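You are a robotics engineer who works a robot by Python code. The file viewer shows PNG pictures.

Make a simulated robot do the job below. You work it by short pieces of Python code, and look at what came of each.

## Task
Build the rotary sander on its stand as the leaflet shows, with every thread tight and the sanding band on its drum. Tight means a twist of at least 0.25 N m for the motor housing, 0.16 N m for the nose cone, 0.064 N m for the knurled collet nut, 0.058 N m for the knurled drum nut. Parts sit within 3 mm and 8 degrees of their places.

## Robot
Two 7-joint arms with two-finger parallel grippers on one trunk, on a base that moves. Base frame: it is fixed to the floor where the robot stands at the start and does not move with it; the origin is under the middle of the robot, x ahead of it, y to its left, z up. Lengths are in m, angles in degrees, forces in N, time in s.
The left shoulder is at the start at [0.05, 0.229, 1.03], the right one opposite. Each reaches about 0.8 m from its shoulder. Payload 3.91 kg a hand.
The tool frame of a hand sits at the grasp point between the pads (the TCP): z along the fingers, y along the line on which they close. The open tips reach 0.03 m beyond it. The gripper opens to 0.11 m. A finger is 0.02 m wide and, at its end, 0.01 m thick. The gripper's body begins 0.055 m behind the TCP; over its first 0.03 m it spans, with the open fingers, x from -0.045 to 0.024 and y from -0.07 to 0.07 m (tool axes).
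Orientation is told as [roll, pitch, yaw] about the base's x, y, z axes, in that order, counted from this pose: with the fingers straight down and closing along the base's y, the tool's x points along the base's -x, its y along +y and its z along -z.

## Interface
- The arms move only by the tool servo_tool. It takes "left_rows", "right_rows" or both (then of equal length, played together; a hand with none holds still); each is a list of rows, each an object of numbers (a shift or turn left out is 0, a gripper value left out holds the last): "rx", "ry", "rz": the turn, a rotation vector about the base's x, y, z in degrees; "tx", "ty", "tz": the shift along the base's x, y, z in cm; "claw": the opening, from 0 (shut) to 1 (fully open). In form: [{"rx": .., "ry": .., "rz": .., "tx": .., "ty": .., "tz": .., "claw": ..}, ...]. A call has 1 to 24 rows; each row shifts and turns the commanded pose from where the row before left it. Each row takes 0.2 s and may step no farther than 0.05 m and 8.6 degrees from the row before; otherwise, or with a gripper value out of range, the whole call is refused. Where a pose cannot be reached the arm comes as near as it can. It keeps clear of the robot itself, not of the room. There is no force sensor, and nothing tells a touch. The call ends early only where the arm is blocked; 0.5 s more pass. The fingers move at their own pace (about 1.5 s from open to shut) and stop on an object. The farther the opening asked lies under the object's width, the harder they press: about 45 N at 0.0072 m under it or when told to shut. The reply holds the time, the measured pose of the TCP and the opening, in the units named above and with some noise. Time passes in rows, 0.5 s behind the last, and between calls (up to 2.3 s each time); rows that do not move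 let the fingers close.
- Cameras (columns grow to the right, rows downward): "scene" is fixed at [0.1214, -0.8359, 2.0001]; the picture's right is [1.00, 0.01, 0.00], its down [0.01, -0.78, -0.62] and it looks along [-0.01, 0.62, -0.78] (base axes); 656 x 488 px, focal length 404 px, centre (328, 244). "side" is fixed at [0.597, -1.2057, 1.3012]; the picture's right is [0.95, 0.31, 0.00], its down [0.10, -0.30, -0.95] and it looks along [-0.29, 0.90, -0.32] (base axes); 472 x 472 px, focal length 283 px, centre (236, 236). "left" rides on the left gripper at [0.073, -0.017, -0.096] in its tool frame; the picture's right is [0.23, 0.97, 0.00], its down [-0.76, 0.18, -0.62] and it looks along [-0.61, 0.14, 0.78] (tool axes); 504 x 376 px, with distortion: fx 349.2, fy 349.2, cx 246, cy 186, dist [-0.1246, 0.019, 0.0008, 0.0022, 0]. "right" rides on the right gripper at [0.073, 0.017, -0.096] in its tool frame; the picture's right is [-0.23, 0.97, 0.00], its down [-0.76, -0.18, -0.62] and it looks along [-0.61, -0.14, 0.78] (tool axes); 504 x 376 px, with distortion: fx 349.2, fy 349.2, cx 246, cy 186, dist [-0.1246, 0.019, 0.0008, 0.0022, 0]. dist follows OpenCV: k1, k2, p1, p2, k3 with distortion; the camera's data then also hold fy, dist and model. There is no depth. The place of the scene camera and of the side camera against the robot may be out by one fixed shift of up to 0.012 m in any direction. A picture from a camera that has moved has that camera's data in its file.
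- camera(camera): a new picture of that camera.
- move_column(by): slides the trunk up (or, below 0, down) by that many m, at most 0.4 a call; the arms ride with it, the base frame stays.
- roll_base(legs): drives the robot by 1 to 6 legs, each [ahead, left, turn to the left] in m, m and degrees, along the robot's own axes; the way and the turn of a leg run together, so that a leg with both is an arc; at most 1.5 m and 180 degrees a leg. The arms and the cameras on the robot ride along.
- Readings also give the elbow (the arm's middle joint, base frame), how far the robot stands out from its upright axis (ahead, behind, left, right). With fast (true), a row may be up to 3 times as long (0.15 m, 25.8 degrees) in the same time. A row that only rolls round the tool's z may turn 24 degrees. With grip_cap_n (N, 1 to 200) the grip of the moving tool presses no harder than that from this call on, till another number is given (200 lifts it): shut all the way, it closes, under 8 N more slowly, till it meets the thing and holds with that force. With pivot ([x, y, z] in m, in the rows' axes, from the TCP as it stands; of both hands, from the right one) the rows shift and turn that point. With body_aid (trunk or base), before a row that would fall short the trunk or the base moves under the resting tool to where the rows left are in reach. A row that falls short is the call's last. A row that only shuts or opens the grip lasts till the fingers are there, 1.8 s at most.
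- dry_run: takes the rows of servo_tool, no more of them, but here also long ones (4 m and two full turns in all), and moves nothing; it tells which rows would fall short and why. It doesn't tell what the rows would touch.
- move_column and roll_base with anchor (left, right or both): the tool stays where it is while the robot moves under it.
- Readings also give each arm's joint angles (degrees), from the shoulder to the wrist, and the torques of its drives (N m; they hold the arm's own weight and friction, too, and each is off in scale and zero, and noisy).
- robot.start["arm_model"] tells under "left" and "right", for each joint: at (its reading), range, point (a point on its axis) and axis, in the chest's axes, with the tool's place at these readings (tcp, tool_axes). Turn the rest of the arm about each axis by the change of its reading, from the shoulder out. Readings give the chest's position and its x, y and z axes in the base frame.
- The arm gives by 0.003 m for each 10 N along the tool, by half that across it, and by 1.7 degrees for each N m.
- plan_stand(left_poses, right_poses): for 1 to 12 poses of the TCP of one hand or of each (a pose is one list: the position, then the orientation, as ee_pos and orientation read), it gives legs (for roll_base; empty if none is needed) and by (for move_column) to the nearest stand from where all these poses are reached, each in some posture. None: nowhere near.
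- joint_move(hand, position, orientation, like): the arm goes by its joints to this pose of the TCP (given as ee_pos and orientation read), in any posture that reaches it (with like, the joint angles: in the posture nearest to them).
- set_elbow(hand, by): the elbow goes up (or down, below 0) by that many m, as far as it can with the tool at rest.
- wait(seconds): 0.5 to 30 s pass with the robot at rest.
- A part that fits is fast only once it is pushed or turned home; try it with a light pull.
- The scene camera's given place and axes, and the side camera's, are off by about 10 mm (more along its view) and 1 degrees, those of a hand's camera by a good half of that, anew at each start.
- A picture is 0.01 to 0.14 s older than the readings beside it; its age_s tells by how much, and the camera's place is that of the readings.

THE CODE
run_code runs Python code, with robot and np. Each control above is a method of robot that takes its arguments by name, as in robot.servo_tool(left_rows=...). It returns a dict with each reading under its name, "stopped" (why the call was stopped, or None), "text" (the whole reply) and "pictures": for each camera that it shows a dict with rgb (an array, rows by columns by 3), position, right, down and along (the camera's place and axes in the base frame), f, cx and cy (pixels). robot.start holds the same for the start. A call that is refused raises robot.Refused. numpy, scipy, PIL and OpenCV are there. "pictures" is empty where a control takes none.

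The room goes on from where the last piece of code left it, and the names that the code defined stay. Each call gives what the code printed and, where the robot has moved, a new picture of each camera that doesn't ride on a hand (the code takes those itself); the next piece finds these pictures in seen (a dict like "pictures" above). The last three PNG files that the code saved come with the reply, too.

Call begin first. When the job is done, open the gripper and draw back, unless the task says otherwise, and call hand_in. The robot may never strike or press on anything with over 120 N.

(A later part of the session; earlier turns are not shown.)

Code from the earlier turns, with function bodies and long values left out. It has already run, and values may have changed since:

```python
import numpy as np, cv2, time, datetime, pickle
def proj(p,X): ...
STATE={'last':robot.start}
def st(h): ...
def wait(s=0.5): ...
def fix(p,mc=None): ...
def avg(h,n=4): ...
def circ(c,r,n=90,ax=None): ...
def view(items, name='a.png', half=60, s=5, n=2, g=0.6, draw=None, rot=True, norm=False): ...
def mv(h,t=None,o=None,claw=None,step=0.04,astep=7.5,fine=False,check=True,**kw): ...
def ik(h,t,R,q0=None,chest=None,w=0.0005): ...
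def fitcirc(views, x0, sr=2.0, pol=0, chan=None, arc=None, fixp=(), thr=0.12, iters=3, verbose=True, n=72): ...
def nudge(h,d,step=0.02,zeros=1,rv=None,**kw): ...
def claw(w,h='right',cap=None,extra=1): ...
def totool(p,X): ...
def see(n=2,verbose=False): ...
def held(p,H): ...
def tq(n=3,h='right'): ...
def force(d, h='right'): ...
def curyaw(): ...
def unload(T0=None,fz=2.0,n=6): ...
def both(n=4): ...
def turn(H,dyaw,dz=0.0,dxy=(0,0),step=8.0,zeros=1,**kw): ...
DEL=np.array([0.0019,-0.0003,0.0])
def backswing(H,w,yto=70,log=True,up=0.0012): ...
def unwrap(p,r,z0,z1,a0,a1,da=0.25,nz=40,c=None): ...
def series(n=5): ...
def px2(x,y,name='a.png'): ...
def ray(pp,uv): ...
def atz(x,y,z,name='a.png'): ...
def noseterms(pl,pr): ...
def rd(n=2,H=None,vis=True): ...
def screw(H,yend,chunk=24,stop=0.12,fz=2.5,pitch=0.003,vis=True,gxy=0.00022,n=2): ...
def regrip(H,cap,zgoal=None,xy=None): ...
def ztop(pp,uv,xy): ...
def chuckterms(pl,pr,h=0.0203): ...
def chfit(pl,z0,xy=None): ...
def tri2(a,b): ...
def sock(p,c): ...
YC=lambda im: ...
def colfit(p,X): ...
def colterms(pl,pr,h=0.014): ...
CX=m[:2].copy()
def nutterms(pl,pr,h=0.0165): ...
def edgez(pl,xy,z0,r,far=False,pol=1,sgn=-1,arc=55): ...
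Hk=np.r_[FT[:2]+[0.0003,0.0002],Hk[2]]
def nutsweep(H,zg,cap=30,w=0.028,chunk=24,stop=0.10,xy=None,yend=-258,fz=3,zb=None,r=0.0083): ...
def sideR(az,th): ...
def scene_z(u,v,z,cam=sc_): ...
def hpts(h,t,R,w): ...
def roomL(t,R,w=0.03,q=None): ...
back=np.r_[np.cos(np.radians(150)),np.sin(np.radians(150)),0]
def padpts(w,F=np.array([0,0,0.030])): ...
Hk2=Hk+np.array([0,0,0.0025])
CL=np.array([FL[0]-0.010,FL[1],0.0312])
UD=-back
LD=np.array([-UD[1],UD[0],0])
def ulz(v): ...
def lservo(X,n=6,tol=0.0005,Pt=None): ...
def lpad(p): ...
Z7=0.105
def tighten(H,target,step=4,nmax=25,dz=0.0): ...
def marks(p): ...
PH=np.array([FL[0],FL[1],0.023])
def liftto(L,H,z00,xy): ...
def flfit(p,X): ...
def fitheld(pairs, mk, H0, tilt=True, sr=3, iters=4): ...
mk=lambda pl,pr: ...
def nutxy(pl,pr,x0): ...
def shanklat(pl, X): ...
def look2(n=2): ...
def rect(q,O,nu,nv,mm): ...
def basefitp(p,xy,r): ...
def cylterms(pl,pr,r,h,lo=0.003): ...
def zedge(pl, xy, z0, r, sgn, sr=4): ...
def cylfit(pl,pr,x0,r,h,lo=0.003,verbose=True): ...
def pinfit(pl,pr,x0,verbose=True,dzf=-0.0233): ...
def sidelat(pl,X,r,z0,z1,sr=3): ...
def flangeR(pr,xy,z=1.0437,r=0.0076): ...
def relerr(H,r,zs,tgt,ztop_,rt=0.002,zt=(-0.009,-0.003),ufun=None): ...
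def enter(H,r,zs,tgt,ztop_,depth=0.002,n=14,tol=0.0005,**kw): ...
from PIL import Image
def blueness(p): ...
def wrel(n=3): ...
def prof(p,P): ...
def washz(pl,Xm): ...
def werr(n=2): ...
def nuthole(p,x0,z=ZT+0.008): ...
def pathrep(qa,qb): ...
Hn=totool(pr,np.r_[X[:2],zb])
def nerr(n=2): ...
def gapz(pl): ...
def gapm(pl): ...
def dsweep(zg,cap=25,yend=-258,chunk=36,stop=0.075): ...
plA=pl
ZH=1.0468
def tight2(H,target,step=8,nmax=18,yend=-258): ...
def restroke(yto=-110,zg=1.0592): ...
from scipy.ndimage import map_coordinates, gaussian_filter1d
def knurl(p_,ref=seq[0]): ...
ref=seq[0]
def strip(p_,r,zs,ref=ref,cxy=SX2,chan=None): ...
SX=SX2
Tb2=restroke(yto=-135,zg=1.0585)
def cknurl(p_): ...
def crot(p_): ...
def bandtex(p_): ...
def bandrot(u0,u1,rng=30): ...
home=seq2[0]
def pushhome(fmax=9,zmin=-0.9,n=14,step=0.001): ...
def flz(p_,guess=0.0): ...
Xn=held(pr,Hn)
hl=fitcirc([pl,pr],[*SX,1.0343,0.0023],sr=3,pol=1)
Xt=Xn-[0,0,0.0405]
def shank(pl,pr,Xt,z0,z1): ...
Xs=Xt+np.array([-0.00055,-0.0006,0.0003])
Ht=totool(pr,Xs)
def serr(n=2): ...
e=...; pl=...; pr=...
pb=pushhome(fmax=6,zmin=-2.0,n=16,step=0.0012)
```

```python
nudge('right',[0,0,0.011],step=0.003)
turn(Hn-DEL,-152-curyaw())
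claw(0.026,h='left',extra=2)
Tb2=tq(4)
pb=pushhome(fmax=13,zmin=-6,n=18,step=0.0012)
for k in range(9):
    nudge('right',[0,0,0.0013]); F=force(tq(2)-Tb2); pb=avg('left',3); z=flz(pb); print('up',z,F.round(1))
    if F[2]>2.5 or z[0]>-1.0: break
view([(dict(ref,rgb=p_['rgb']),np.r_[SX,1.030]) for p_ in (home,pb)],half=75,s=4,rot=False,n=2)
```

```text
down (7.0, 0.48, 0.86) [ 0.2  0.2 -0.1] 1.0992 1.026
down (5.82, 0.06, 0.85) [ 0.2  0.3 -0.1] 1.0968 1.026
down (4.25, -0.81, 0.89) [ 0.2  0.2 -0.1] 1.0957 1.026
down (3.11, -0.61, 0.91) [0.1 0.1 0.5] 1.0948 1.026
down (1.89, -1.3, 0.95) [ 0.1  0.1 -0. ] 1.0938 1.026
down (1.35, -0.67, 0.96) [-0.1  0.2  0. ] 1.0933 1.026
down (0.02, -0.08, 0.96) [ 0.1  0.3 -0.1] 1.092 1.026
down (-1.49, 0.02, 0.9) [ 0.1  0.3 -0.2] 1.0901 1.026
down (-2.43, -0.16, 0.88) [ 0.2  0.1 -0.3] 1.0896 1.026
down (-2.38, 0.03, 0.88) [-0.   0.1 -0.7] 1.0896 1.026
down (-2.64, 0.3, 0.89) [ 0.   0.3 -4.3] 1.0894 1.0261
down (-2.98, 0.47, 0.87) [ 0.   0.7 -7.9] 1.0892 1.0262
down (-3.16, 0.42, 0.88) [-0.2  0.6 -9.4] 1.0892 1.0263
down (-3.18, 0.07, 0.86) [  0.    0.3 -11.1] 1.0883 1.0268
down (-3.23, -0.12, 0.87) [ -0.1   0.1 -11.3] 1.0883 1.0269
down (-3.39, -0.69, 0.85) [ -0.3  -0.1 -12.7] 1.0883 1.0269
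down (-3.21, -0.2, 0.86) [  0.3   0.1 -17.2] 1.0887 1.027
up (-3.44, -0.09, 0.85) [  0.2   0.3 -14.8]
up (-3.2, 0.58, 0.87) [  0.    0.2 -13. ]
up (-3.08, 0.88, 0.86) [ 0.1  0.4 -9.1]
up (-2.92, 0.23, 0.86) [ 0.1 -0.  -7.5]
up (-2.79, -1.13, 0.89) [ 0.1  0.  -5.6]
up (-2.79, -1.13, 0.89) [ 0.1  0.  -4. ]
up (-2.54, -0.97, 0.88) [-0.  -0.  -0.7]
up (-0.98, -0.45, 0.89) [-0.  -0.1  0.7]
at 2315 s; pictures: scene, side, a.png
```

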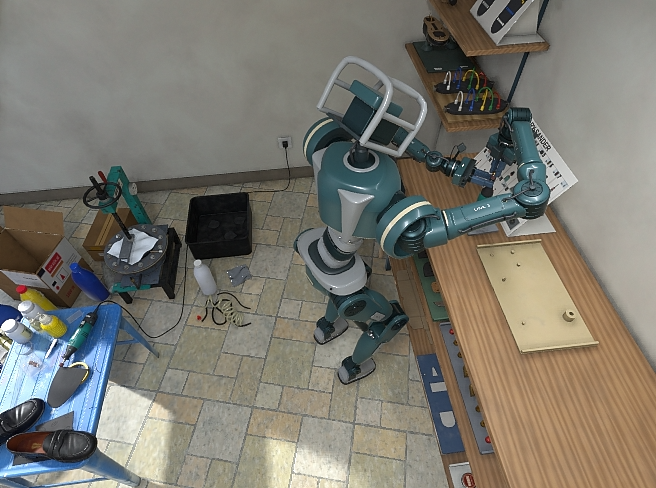

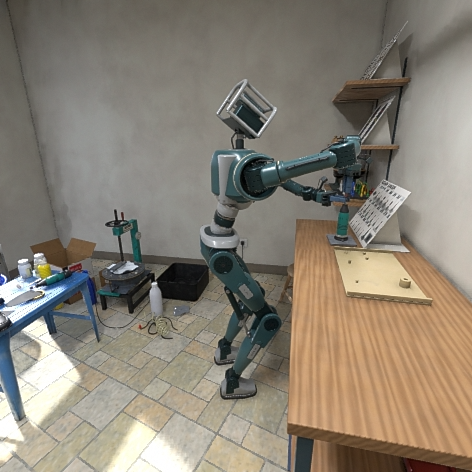

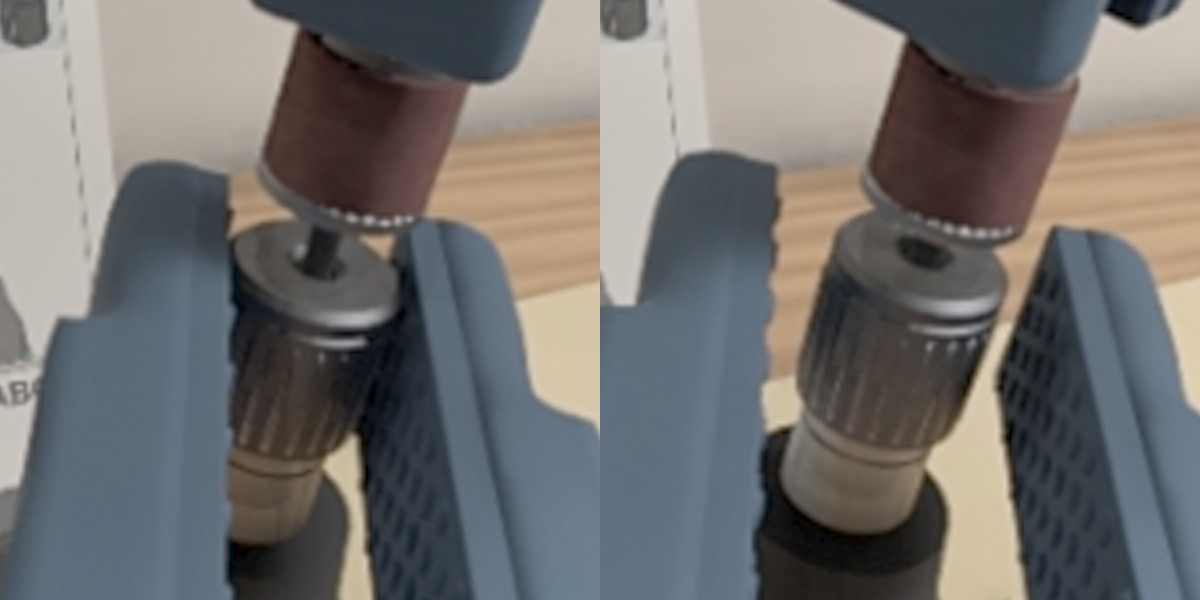

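```python
ims=[pb]
for k in range(2):
    nudge('right',[0,0,0.0014]); F=force(tq(3)-Tb2); pb=avg('left',4); z=flz(pb); print('up',z,F.round(1)); ims.append(pb)
view([(dict(ref,rgb=p_['rgb']),np.r_[SX,1.030]) for p_ in ims],half=75,s=3,rot=False,n=3)
```

```text
up (0.27, -1.14, 0.92) [-0.  -0.   0.1]
up (1.26, -1.13, 0.97) [0.1 0.  0.2]
at 2318 s; pictures: scene, side, a.png
```

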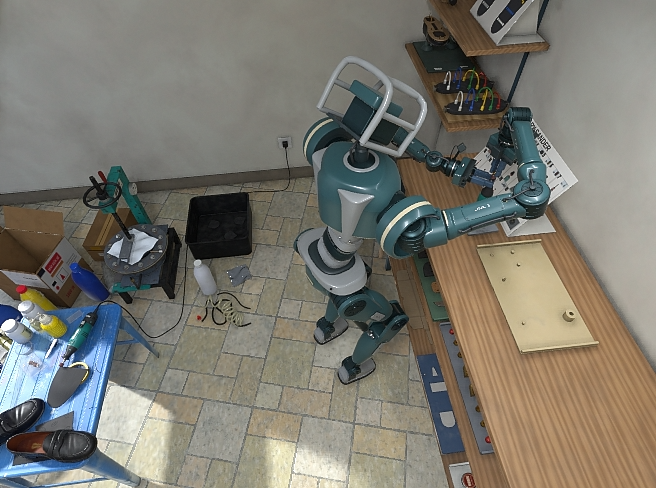

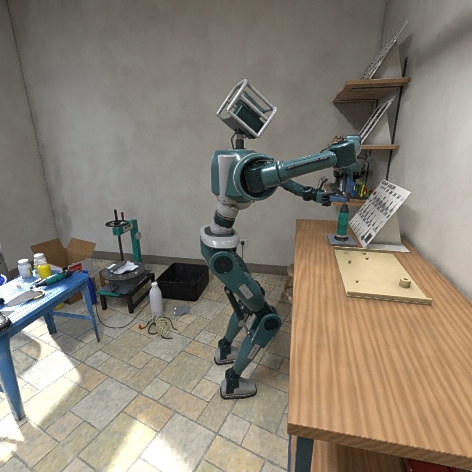

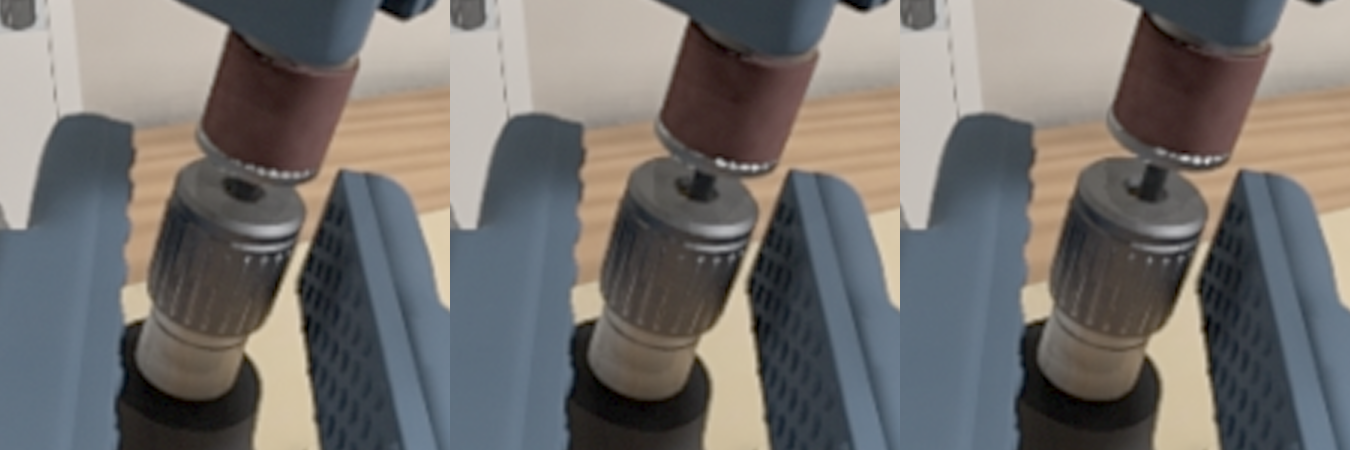

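```python
print('CX',CX,'Hk',Hk,'Hk2',Hk2)
pb=pushhome(fmax=1.5,zmin=-6,n=7,step=0.0012)
unload(T0=Tb2,fz=1.0)
claw(0.03,extra=2)
nudge('left',back*0.04,step=0.01)
pl,pr=both()
view([(pl,np.r_[SX,1.04]),(pr,np.r_[SX,1.05])],half=70,s=4,rot=False,n=2)
Rc=sideR(150,34); tc=np.r_[SX,1.0118]+UD*0.003-Rc@CL
print(tc, ik('left',tc,Rc,q0=np.array(STATE['last']['left_joint angles'])), roomL(tc+back*0.04,Rc,0.03))
```

```text
CX [0.6767 0.1834] Hk [ 0.0018 -0.0005  0.0399] Hk2 [ 0.0018 -0.0005  0.0424]
down (-0.2, -0.4, 0.93) [ 0.1  0.1 -0. ] 1.0914 1.0268
down (-1.06, -1.34, 0.88) [ 0.1  0.1 -0.4] 1.0895 1.0268
down (-1.97, -0.46, 0.86) [-0.  -0.  -1.1] 1.09 1.0268
down (-2.08, -0.41, 0.88) [ 0.1  0.1 -2.3] 1.0899 1.0269
  unload F [ 0.1  0.1 -2.5]
 loc [0, 108] corr mm [-0.86 -1.8  -0.22] deg [-0.03 -0.03 -0.1 ] med px 0.09
 loc [48, 0] corr mm [-0.36 -0.79 -0.03] deg [-0.04  0.02  0.03] med px 0.09
[0.6519 0.1988 1.0022] (array([  68.5238,   16.7429, -109.8149,   82.7838,  -96.003 ,  -62.6025,  -14.4183]), np.float64(0.00015384541621455135)) {'right': 38, 'stand': 15, 'table': 23, 'leaf': 172, 'xmin': np.float64(0.42), 'ymax': np.float64(0.35)}
at 2326 s; pictures: scene, side, a.png
```

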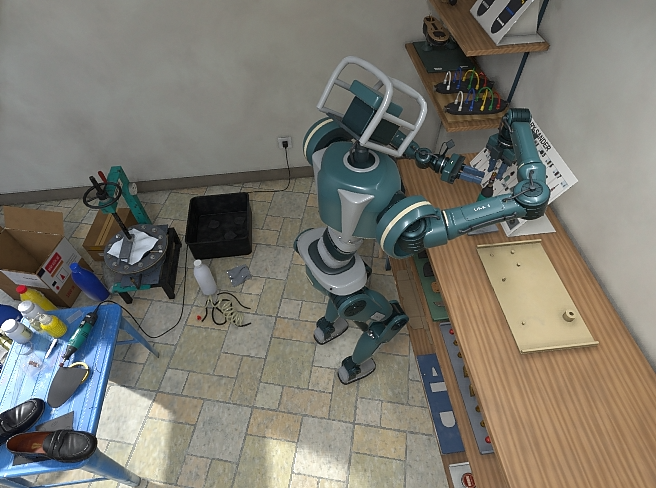

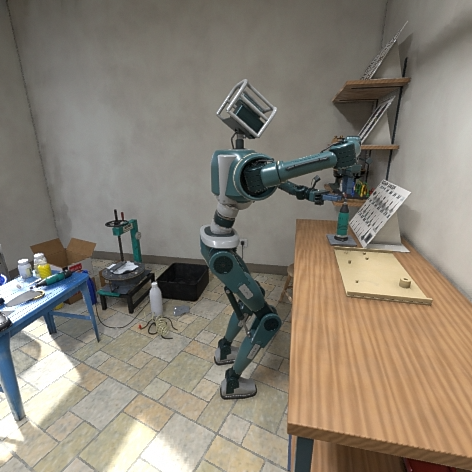

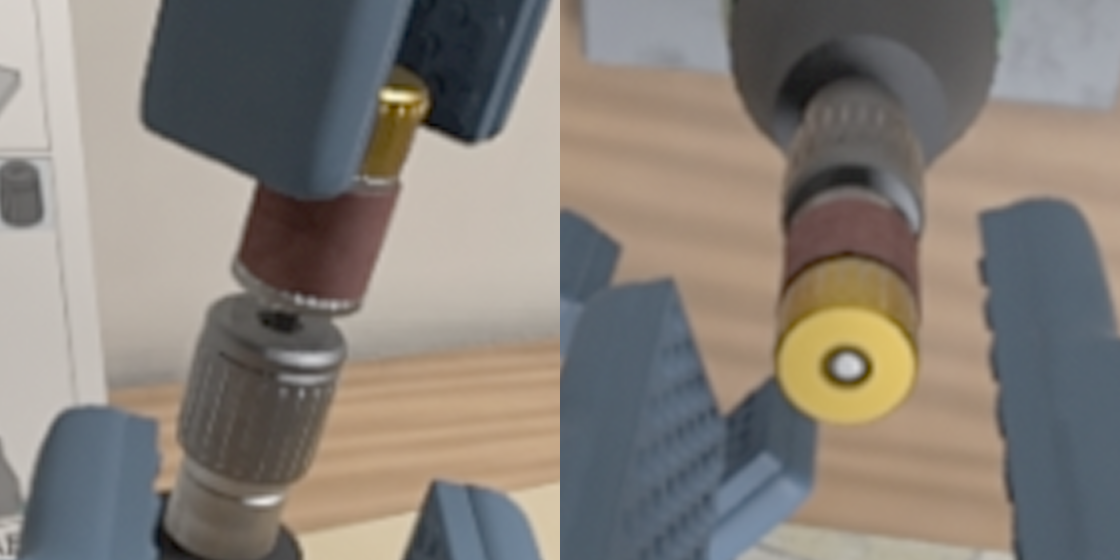

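```python
CXn=np.array([0.6765,0.1838])
tcl=np.r_[CXn,1.0118]+UD*0.003-Rc@CL
mv('left',tcl+back*0.05+[0,0,0.012],Rc)
print(STATE['last']['left_joint angles'],STATE['last']['left_ee_pos'],STATE['last']['chest position'])
turn(Hk2-DEL,-190-curyaw())
p=see(); cur=held(p,Hk2); print(cur)
nudge('right',np.r_[CXn,cur[2]]-cur)
T0=tq(4); STATE['T0']=T0
for zg in (1.036,1.026,1.0185):
    p=see(); cur=held(p,Hk2); nudge('right',np.r_[CXn,zg]-cur,step=0.005); print(cur,force(tq(2)-T0).round(1))
for i in range(3):
    p=see(); cur=held(p,Hk2); e=np.r_[CXn,1.0172]-cur; print(' err',(e*1000).round(2))
    if np.linalg.norm(e[:2])<0.0007 and abs(e[2])<0.0007: break
    nudge('right',e*0.9,step=0.003)
pl,pr=both()
view([(pl,np.r_[SX,1.03]),(pr,np.r_[SX,1.045])],half=75,s=4,rot=False,n=2)
```

```text
[47.4, 28.2, -81.8, 94.7, -120.5, -43.8, -9.6] [0.606, 0.2197, 1.0135] [0.1793, 0.0243, 1.156]
[0.677  0.184  1.0462]
[0.677  0.1838 1.0465] [-0.   0.2  0.4]
[0.6764 0.1834 1.0362] [0.  0.2 0.1]
[0.6761 0.1826 1.0258] [0.  0.  0.8]
 err [ 0.72 -1.32 -0.95]
 err [-0.09 -0.03 -0.41]
 loc [0, 104] corr mm [-0.39 -1.98 -0.35] deg [-0.05  0.01 -0.13] med px 0.08
 loc [91, 4] corr mm [-1.51  0.78  0.94] deg [ 0.01  0.1  -0.03] med px 0.15
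at 2336 s; pictures: scene, side, a.png
```

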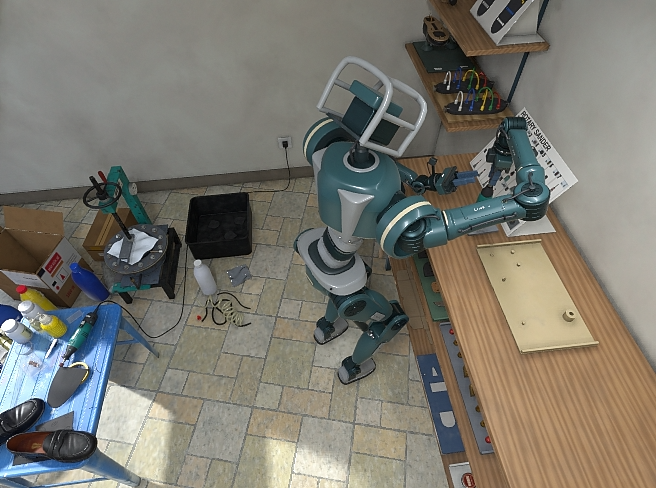

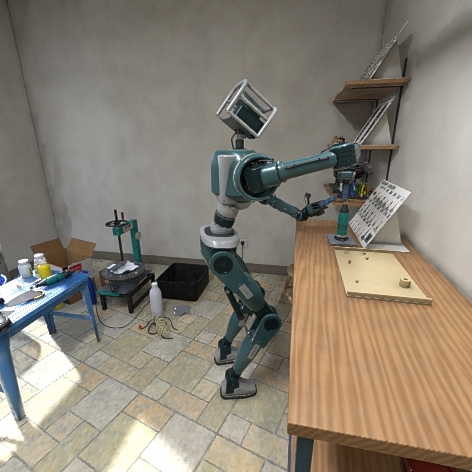

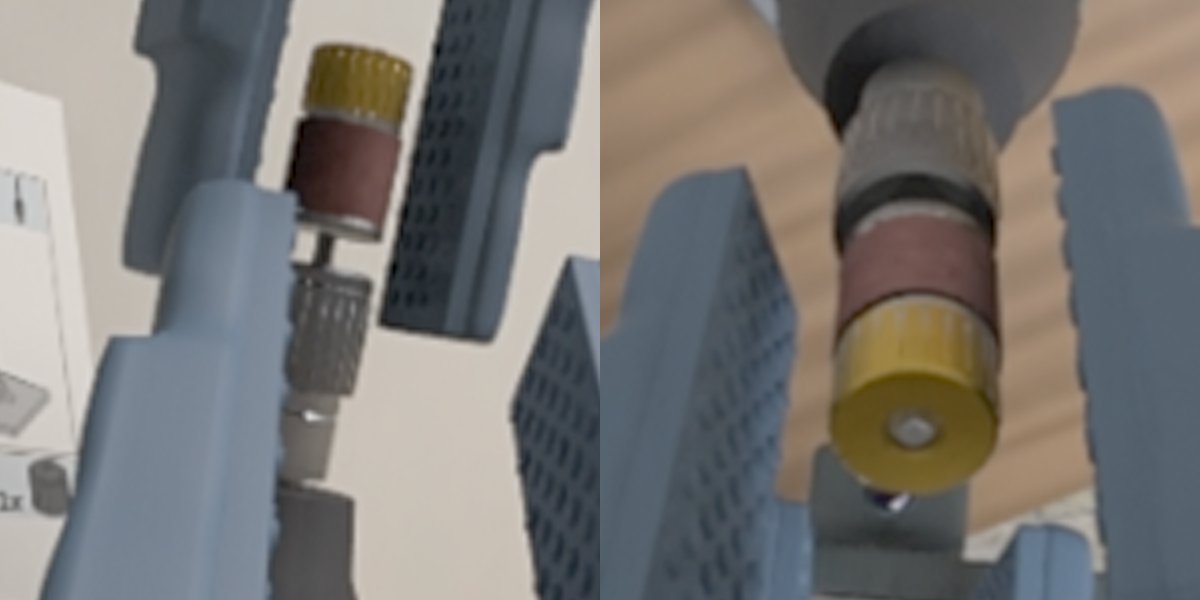

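```python
T0=tq(4); STATE['T0']=T0
claw(0.0,cap=20,extra=2); claw(0.0,cap=200,extra=2)
print('w',STATE['last']['right_gripper_width'],force(tq(3)-T0).round(1))
p=see(); z00=held(p,Hk2)[2]; print(held(p,Hk2))
p=liftto(0.0054,Hk2,z00,CXn)
claw(0.03,h='left')
p=lservo(np.r_[CXn,1.0135]+back*0.022,n=3,tol=0.0008,Pt=CL)
pl,pr=both(); C=lpad(pl); print((C-np.r_[CXn,0]).round(4))
view([(pl,np.r_[SX,1.02]),(pr,np.r_[SX,1.03])],half=85,s=3,rot=False,n=2,draw=[circ(np.r_[CXn,1.0229],0.0085,24),circ(np.r_[CXn,1.0111],0.0069,24),circ(np.r_[CXn,1.0034],0.011,24)])
```

```text
w 0.0159 [-0.1  0.   0. ]
[0.6767 0.1834 1.0172]
  lift -0.01 [ 0.19 -0.4 ] [-0.1 -0.  -0. ]
  lift 2.0 [ 0.55 -0.18] [-0.2 -0.2  2.8]
  lift 4.35 [-0.12 -0.06] [-0.2 -0.2  2.6]
  lift 5.54 [ 0.33 -0.14] [-0.3  0.   5.4]
  left err ulz [25.34  4.49 -7.69]
  left err ulz [ 0.24  1.25 -1.17]
  left err ulz [-0.81  0.01  0.04]
 loc [0, 98] corr mm [-0.31 -1.76 -0.23] deg [ 0.03 -0.04 -0.09] med px 0.09
 loc [86, 7] corr mm [-0.7   0.08 -0.13] deg [-0.03  0.06 -0.  ] med px 0.12
[[-0.011   0.0247  1.0133]
 [-0.0203  0.0302  1.0294]
 [-0.0271 -0.0027  1.0133]
 [-0.0364  0.0028  1.0294]]
at 2347 s; pictures: scene, side, a.png
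```

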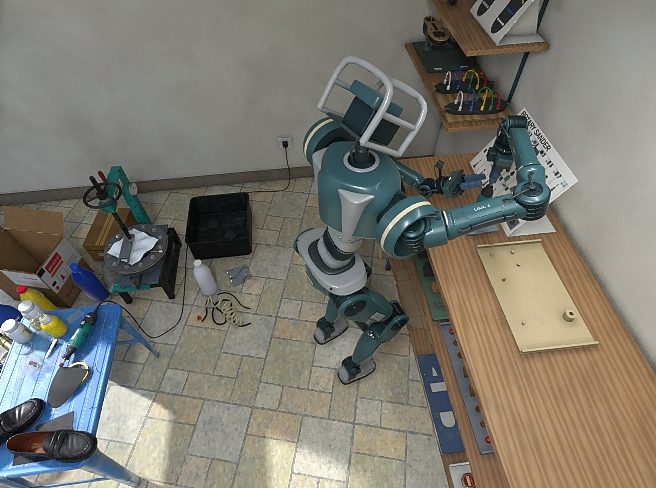

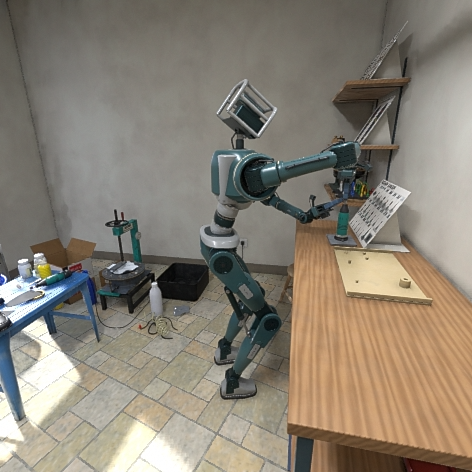

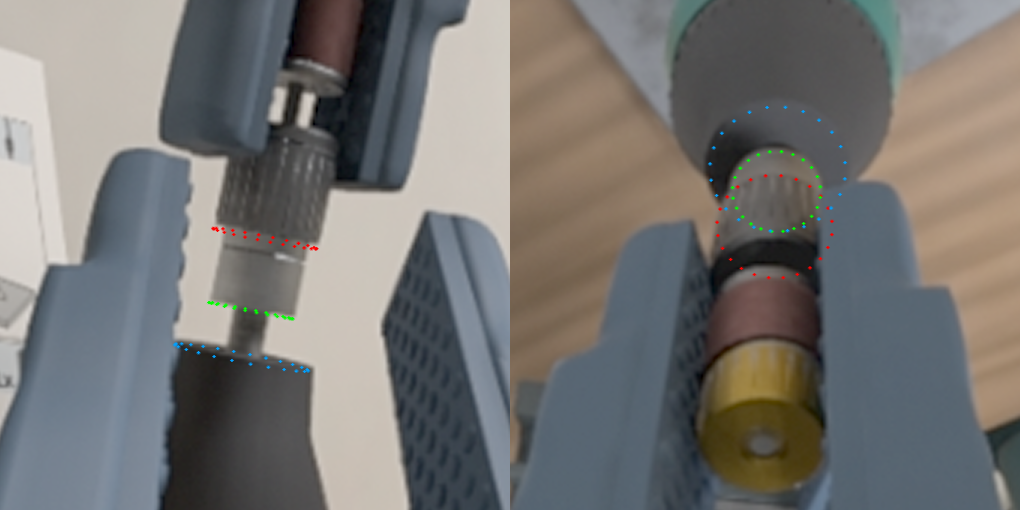

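```python
nudge('right',[0,0,-0.0005]); print(force(tq(3)-T0).round(1))
nudge('left',UD*0.02,step=0.007)
p=lservo(np.r_[CXn,1.0120]+UD*0.0030,n=7,tol=0.0004,Pt=CL)
TL0=tq(4,'left'); Tb2=tq(4)
claw(0.0,h='left',cap=12,extra=3)
print('wl',STATE['last']['left_gripper_width'],'FL',force(tq(3,'left')-TL0,'left').round(1),'FR',force(tq(3)-Tb2).round(1))
pl,pr=both(); cur=held(pl,CL); print(ulz(cur-np.r_[CXn,0])*1000, held(pr,Hk2))
view([(pl,np.r_[SX,1.018]),(pr,np.r_[SX,1.025])],half=85,s=3,rot=False,n=2)
```

```text
[-0.5  0.8  3.4]
  left err ulz [ 5.12 -1.03 -1.67]
  left err ulz [-0.05  0.25  0.52]
  left err ulz [ 0.42  0.58 -0.51]
  left err ulz [ 0.18  0.4  -0.22]
wl 0.0138 FL [ 1.2 -0.8 -0.2] FR [ 0.2 -0.4  0. ]
 loc [0, 97] corr mm [-0.39 -1.35 -0.67] deg [-0.01 -0.02 -0.1 ] med px 0.09
 loc [89, 8] corr mm [-1.15 -0.26  0.32] deg [-0.05  0.09 -0.02] med px 0.12
[   2.7883   -0.2686 1011.7103] [0.6763 0.1845 1.0228]
at 2359 s; pictures: scene, side, a.png
```

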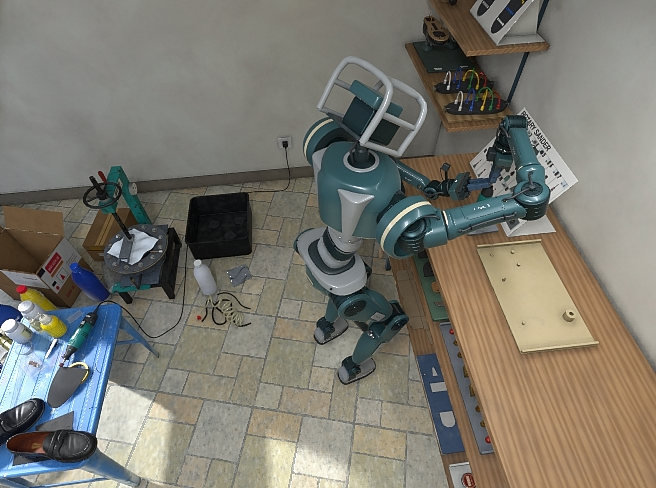

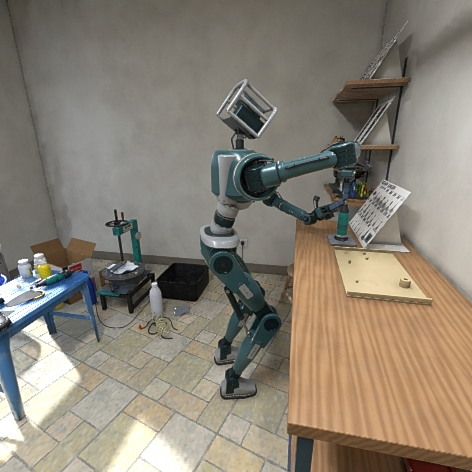

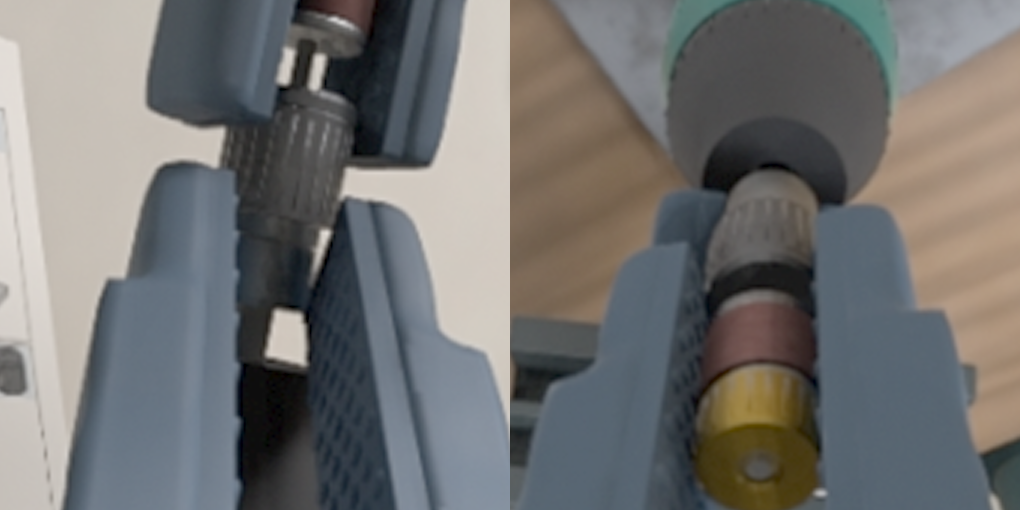

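```python
claw(0.0,h='left',cap=200,extra=0)
print('wl',STATE['last']['left_gripper_width'])
R6=[]
for i in range(8):
    turn(Hk2-DEL,-6,zeros=0); r=STATE['last']; a=r['right_joint torques'][6]-Z7; R6.append(a)
    print(round(curyaw(),1),'twist %.3f'%a,'F',force(np.array(r['right_joint torques'])-Tb2).round(1),'w',r['right_gripper_width'],r['left_gripper_width'],r['t'])
    if r['left_gripper_width']<0.012: print('slid'); break
    if len(R6)>=2 and np.mean(R6[-2:])>0.15: print('reached'); break
pl,pr=both(); cur=held(pl,CL); print(ulz(cur-np.r_[CXn,0])*1000, held(pr,Hk2), (tq(3)-Tb2).round(2))
view([(pl,np.r_[SX,1.018]),(pr,np.r_[SX,1.025])],half=85,s=3,rot=False,n=2)
```

```text
wl 0.0128
-195.9 twist 0.115 F [ 0.1 -0.8 -0.5] w 0.0157 0.0128 2359.9
-201.9 twist 0.135 F [ 0.3  0.6 -0. ] w 0.0157 0.0128 2360.4
-208.2 twist 0.165 F [ 0.4 -0.1  0.5] w 0.0157 0.0128 2360.9
reached
 loc [0, 93] corr mm [-0.67 -0.73 -0.02] deg [-0.07 -0.07 -0.11] med px 0.09
 loc [56, 22] corr mm [-1.24 -0.21 -0.11] deg [ 0.03 -0.02  0.39] med px 0.3
[   2.828    -0.4364 1011.7084] [0.6758 0.1848 1.0227] [ 0.15  0.16 -0.27 -0.64 -0.08  0.04  0.11]
at 2362 s; pictures: scene, side, a.png
```

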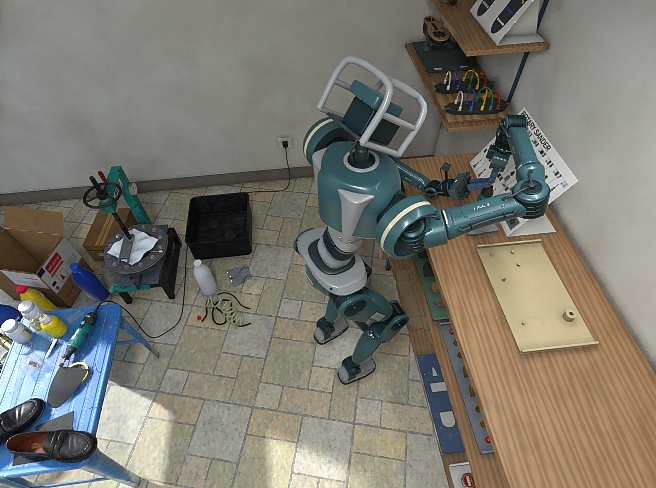

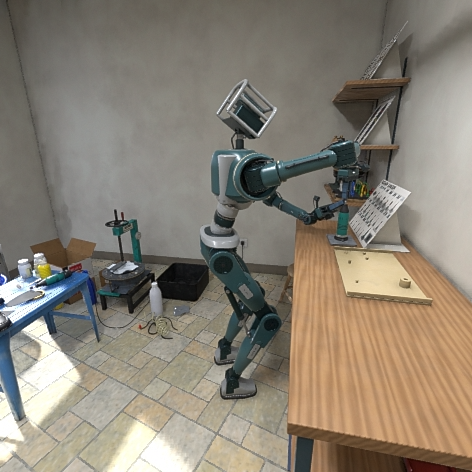

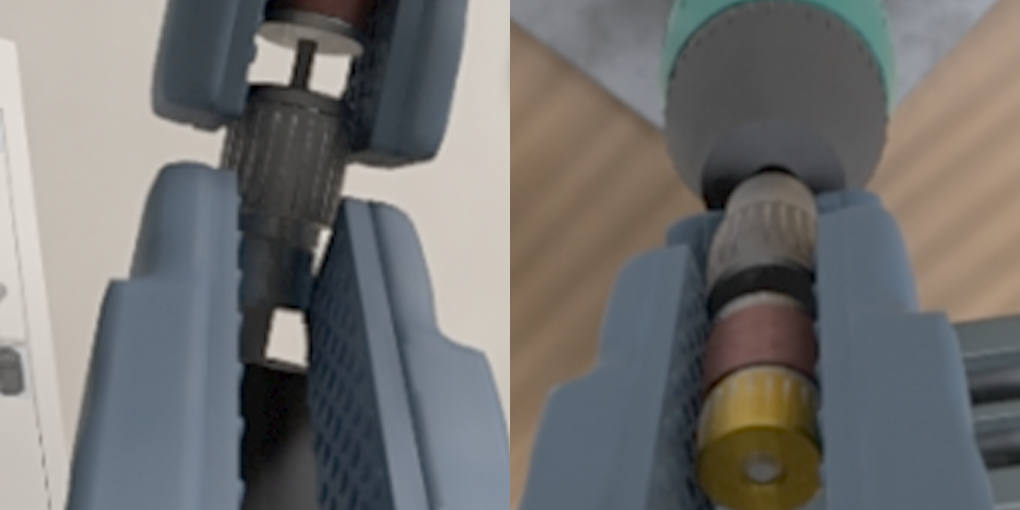

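```python
turn(Hk2-DEL,2,zeros=0)
claw(0.03,h='left',extra=2)
nudge('left',back*0.045+[0,0,0.008],step=0.01)
print(force(tq(3)-T0).round(1))
for i in range(9):
    p=see(); cur=held(p,Hk2); F=force(tq(2)-T0); print('  z',round((cur[2]-z00)*1000,2),((cur[:2]-CXn)*1000).round(2),F.round(1))
    if F[2]<-2: break
    nudge('right',[*((CXn-cur[:2])*0.6),-0.0015])
unload(T0=T0,fz=1.5)
claw(0.028,extra=2)
Rw_=sideR(150,23); mv('left',np.array([0.6015,0.2008,1.0355]),Rw_); claw(0.09,h='left')
pl,pr=both()
print('collet nut bottom',edgez(pl,CXn,1.0175,0.0083))
view([(pl,np.r_[SX,1.03]),(pr,np.r_[SX,1.04])],half=70,s=4,rot=False,n=2)
```

```text
[-0.2  0.3  3.2]
  z 5.56 [-0.16  0.73] [-0.2  0.3  3.4]
  z 4.52 [0.15 0.87] [0.1 0.4 1.8]
  z 3.39 [-0.36  0.63] [-0.4  0.4  2.5]
  z 1.13 [ 0.58 -0.28] [-0.1 -0.1  2.3]
  z 0.14 [-0.1  -0.84] [-0.3 -0.7  0. ]
  z 0.15 [-0.36 -0.68] [-0.1 -0.6 -2.6]
  unload F [-0.2 -0.5 -2.9]
 loc [0, 37] corr mm [-0.55 -0.72 -0.75] deg [ 0.03  0.03 -0.07] med px 0.08
 loc [67, 34] corr mm [-0.78  0.35  0.21] deg [ 0.01  0.05 -0.04] med px 0.21
collet nut bottom 1.0183124815442146
at 2377 s; pictures: scene, side, a.png
```

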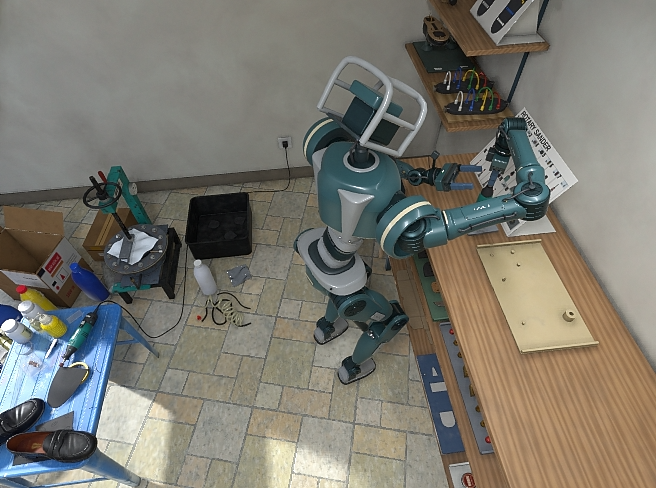

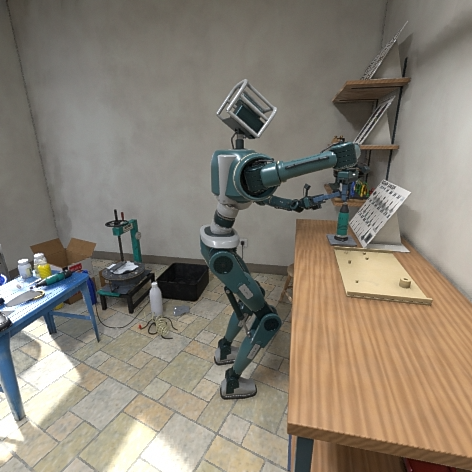

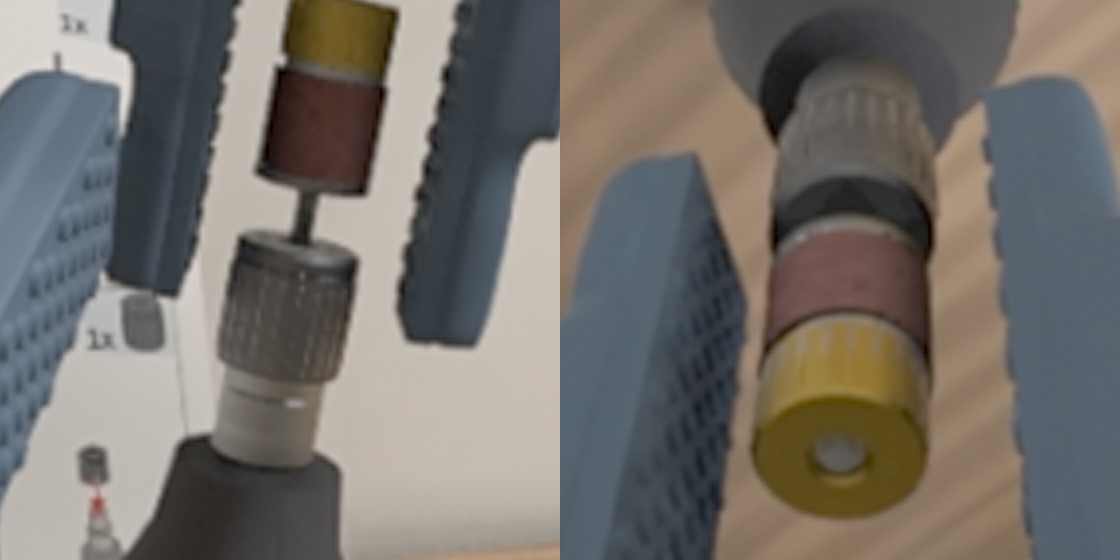

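```python
def stackz(pl,xy=CXn):
    out={}
    zs=np.arange(1.028,1.072,0.0001)
    c0=np.r_[xy,1.025]; c0=c0+sidelat(pl,c0,0.0085,-0.003,0.004)
    from scipy.ndimage import map_coordinates
    res=[]
    for l in (-0.0048,0.0048):
        P=np.c_[np.tile((c0+LD*l)[:2],(len(zs),1)),zs]; uv=proj(fix(pl),P)
        v=map_coordinates(pl['rgb'][...,2].astype(float),[uv[:,1],uv[:,0]],order=3); g=np.gradient(gaussian_filter1d(v,2))
        m=zs<1.0375; a=zs[m][np.argmax(g[m])]; m=(zs>1.0372)&(zs<1.0455); b=zs[m][np.argmin(g[m])]; m=zs>1.061; c=zs[m][np.argmax(g[m])]
        res.append((a,b,c))
    return np.round(np.mean(res,0),4)
print('before (fast):',stackz(plA),' now:',stackz(pl))
view([(plA,np.r_[SX,1.04]),(pl,np.r_[SX,1.04])],half=60,s=5,rot=False,n=2)
```

```text
before (fast): [1.0338 1.0416 1.0681]  now: [1.0362 1.0423 1.0679]
at 2377 s; pictures: a.png
```

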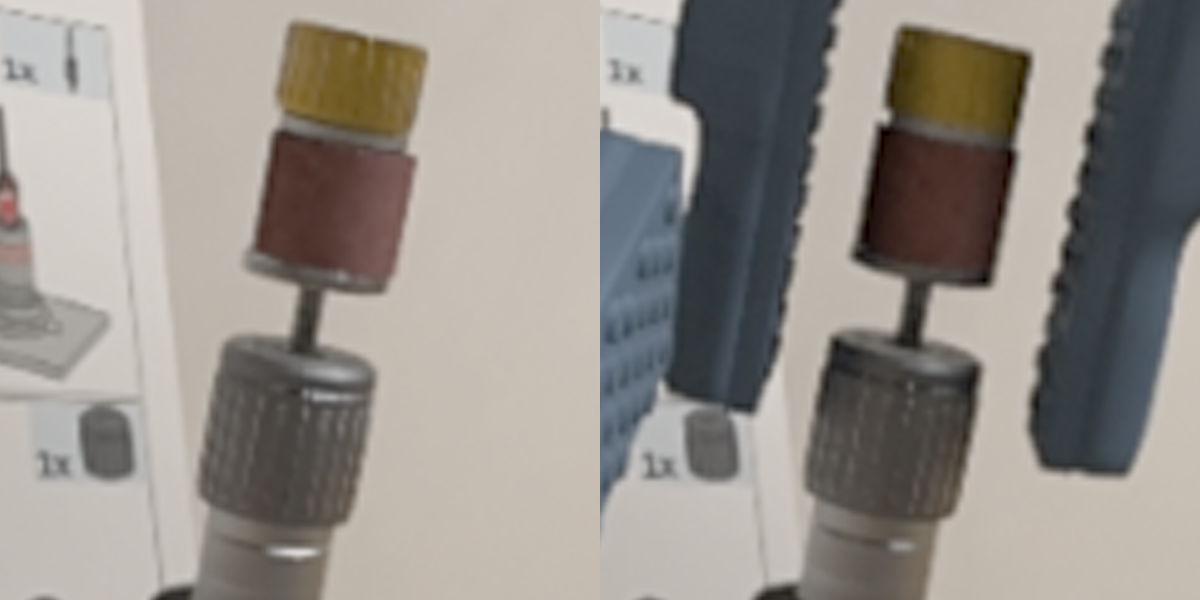

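```python
nudge('right',[0,0,0.055],step=0.01)
turn(Hn-DEL,-210-curyaw())
pl,pr=both(); plB=pl; print(stackz(pl), edgez(pl,CXn,1.0175,0.0083))
hh=fitcirc([pr],[*CXn,1.0672,0.0013],sr=3,fixp=(2,),pol=-1,thr=0.05); print(hh)
SX=np.array([0.6764,0.1837])
Rh=sideR(150,0); th=np.r_[SX,ZH]-Rh@PH
mv('left',th+back*0.06,Rh)
claw(0.03,h='left',cap=200)
p=lservo(np.r_[SX,ZH]+back*0.03,n=3,Pt=PH)
nudge('left',UD*0.024,step=0.008)
p=lservo(np.r_[SX,ZH]+UD*0.002,n=6,tol=0.0005,Pt=PH)
pl,pr=both(); C=lpad(pl); print((C-np.r_[SX,0]).round(4))
view([(plB,np.r_[SX,1.04]),(pl,np.r_[SX,1.047]),(pr,np.r_[SX,1.047])],half=70,s=3,rot=False,n=3)
```

```text
loc [0, 37] corr mm [-0.6  -0.72 -0.67] deg [ 0.03  0.03 -0.07] med px 0.09
 loc [42, 17] corr mm [-1.69  0.72 -0.6 ] deg [0.04 0.07 0.11] med px 0.21
[1.0346 1.0423 1.0679] 1.0182797616879509
circle [0.6765 0.1839 1.0672 0.0013] n 69 med px 0.12
[0.6765 0.1839 1.0672 0.0013]
  left err ulz [32.44  5.77  1.15]
  left err ulz [-0.98  0.8   1.26]
  left err ulz [-0.27 -0.77 -0.47]
  left err ulz [ 7.08 -0.63 -1.65]
  left err ulz [ 0.69 -0.52  0.52]
  left err ulz [ 0.31 -0.19 -0.74]
  left err ulz [ 0.51 -0.17  0.09]
 loc [0, 90] corr mm [ 0.41 -0.68 -0.87] deg [-0.12 -0.02  0.01] med px 0.1
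 loc [40, 63] corr mm [-1.38  0.67 -0.82] deg [-0.03  0.07  0.02] med px 0.22
[[ 0.0159  0.0096  1.037 ]
 [ 0.016   0.0096  1.0563]
 [-0.0005 -0.0183  1.037 ]
 [-0.0004 -0.0183  1.0564]]
at 2386 s; pictures: scene, side, a.png
```

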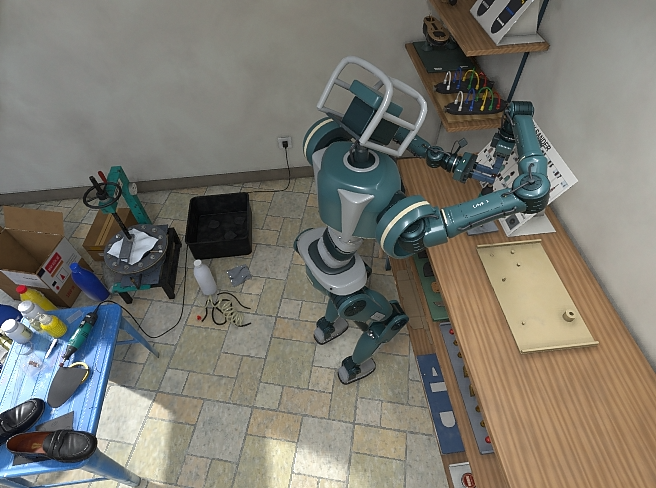

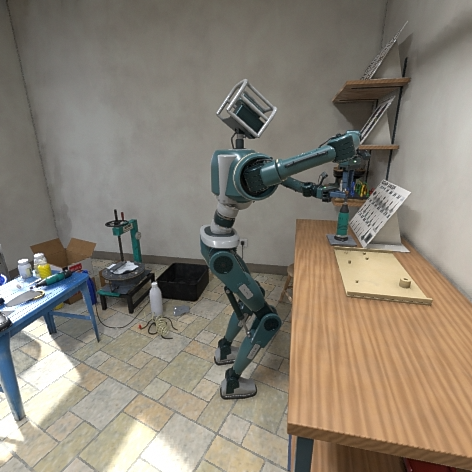

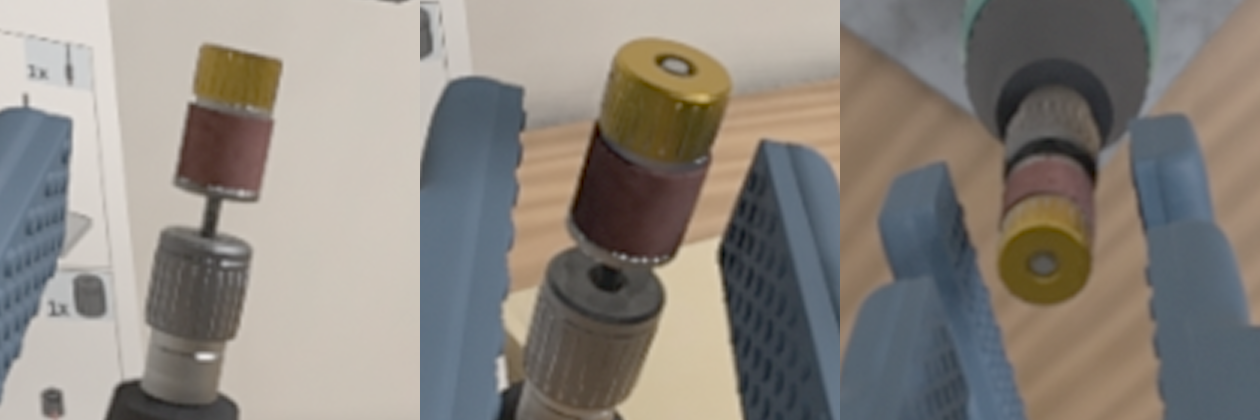

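```python
TL0=tq(4,'left')
claw(0.0,h='left',cap=15,extra=3); claw(0.0,h='left',cap=200,extra=2)
print('wl',STATE['last']['left_gripper_width'],force(tq(4,'left')-TL0,'left').round(1))
pl,pr=both()
hh=fitcirc([pr],[*SX,1.0678,0.0013],sr=3,fixp=(2,),pol=-1,thr=0.05); print(hh); SX=hh[:2].copy()
claw(0.024)
turn(Hn-DEL,-140-curyaw())
p=see(); cur=held(p,Hn); nudge('right',np.r_[SX,1.0635]-cur,step=0.006)
for i in range(4):
    p=see(); cur=held(p,Hn); e=np.r_[SX,1.0592]-cur; print(' err',(e*1000).round(2))
    if np.linalg.norm(e[:2])<0.0007 and abs(e[2])<0.0007: break
    nudge('right',e*0.9,step=0.003)
Tb2=tq(6)
claw(0.0,cap=200,extra=3)
print('w',STATE['last']['right_gripper_width'],force(tq(3)-Tb2).round(1))
pl,pr=both(); ref=pl; SX2=SX.copy()
view([(pl,np.r_[SX,1.047]),(pr,np.r_[SX,1.057])],half=75,s=4,rot=False)
```

```text
wl 0.0143 [-0.3  0.3 -0.1]
 loc [0, 102] corr mm [-1.03 -0.82 -0.38] deg [-0.05 -0.02 -0.03] med px 0.1
 loc [40, 67] corr mm [-1.33  0.65 -0.87] deg [-0.03  0.07  0.03] med px 0.21
circle [0.6766 0.1845 1.0678 0.0013] n 47 med px 0.21
[0.6766 0.1845 1.0678 0.0013]
 err [-0.23 -0.36 -4.19]
 err [-1.04  0.52  0.92]
 err [-0.28  0.46 -0.38]
w 0.0129 [-0.8  2.  -0.2]
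 loc [0, 108] corr mm [ 0.   -0.9   0.03] deg [-0.03 -0.03 -0.05] med px 0.09
 loc [24, 0] corr mm [-1.   -0.3   0.23] deg [-0.02  0.06  0.01] med px 0.13
at 2402 s; pictures: scene, side, a.png
```

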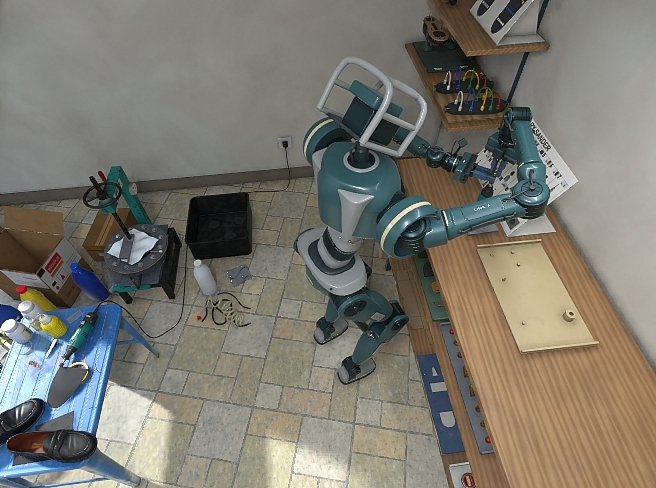

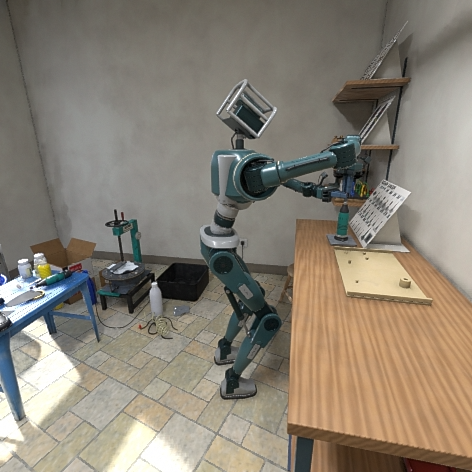

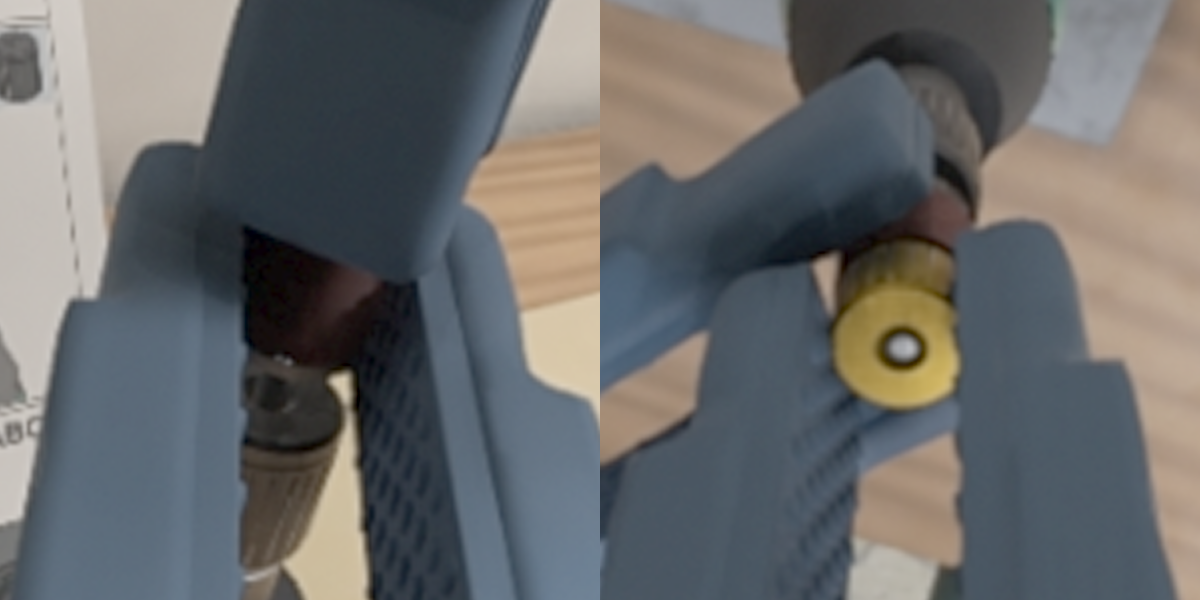

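```python
c0=np.r_[SX2,1.025]; c=fix(ref)['position']-c0; a0=np.arctan2(c[1],c[0]); A=a0+np.radians(np.arange(-70,70,0.5))
def cstrip(p_):
    M=strip(p_,0.0085,np.linspace(1.021,1.029,17),ref=ref,cxy=SX2).mean(0); return M
seq4=[avg('left',3)]; R7=[]
nudge('right',[0.0002,-0.0005,0])
for i in range(6):
    turn(Hn-DEL,-6,zeros=0); r=STATE['last']; a=r['right_joint torques'][6]-Z7; R7.append(a)
    print(round(curyaw(),1),'twist %.3f'%a,'F',force(np.array(r['right_joint torques'])-Tb2).round(1),'w',r['right_gripper_width'],r['left_gripper_width'],r['t'])
    seq4.append(avg('left',2))
    if len(R7)>=2 and np.mean(R7[-2:])>0.115: print('reached'); break
M=np.array([cstrip(p_) for p_ in seq4])[:,150:275]; M=M-gaussian_filter1d(M,10,axis=1)
im=np.clip(128+np.repeat(M,8,0)*25,0,255).astype(np.uint8); Image.fromarray(im).resize((im.shape[1]*8,im.shape[0]*5),Image.BICUBIC).save('b.png')
print(tq(3)[6]-Z7)
```

```text
-145.5 twist 0.025 F [-0.6  2.7 -0.1] w 0.0129 0.0143 2402.6
-151.6 twist 0.065 F [-0.5  1.4 -0.6] w 0.0129 0.0143 2403.1
-157.7 twist 0.075 F [-0.4  1.1  0.1] w 0.0129 0.0143 2403.8
-163.6 twist 0.075 F [-1.5  1.5  0.8] w 0.0129 0.0143 2404.4
-169.6 twist 0.105 F [-1.   1.2  2.9] w 0.0129 0.0143 2404.9
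-175.6 twist 0.075 F [-0.8  0.4 -0.5] w 0.0129 0.0143 2405.9
0.03499999999999999
at 2407 s; pictures: scene, side, b.png
```

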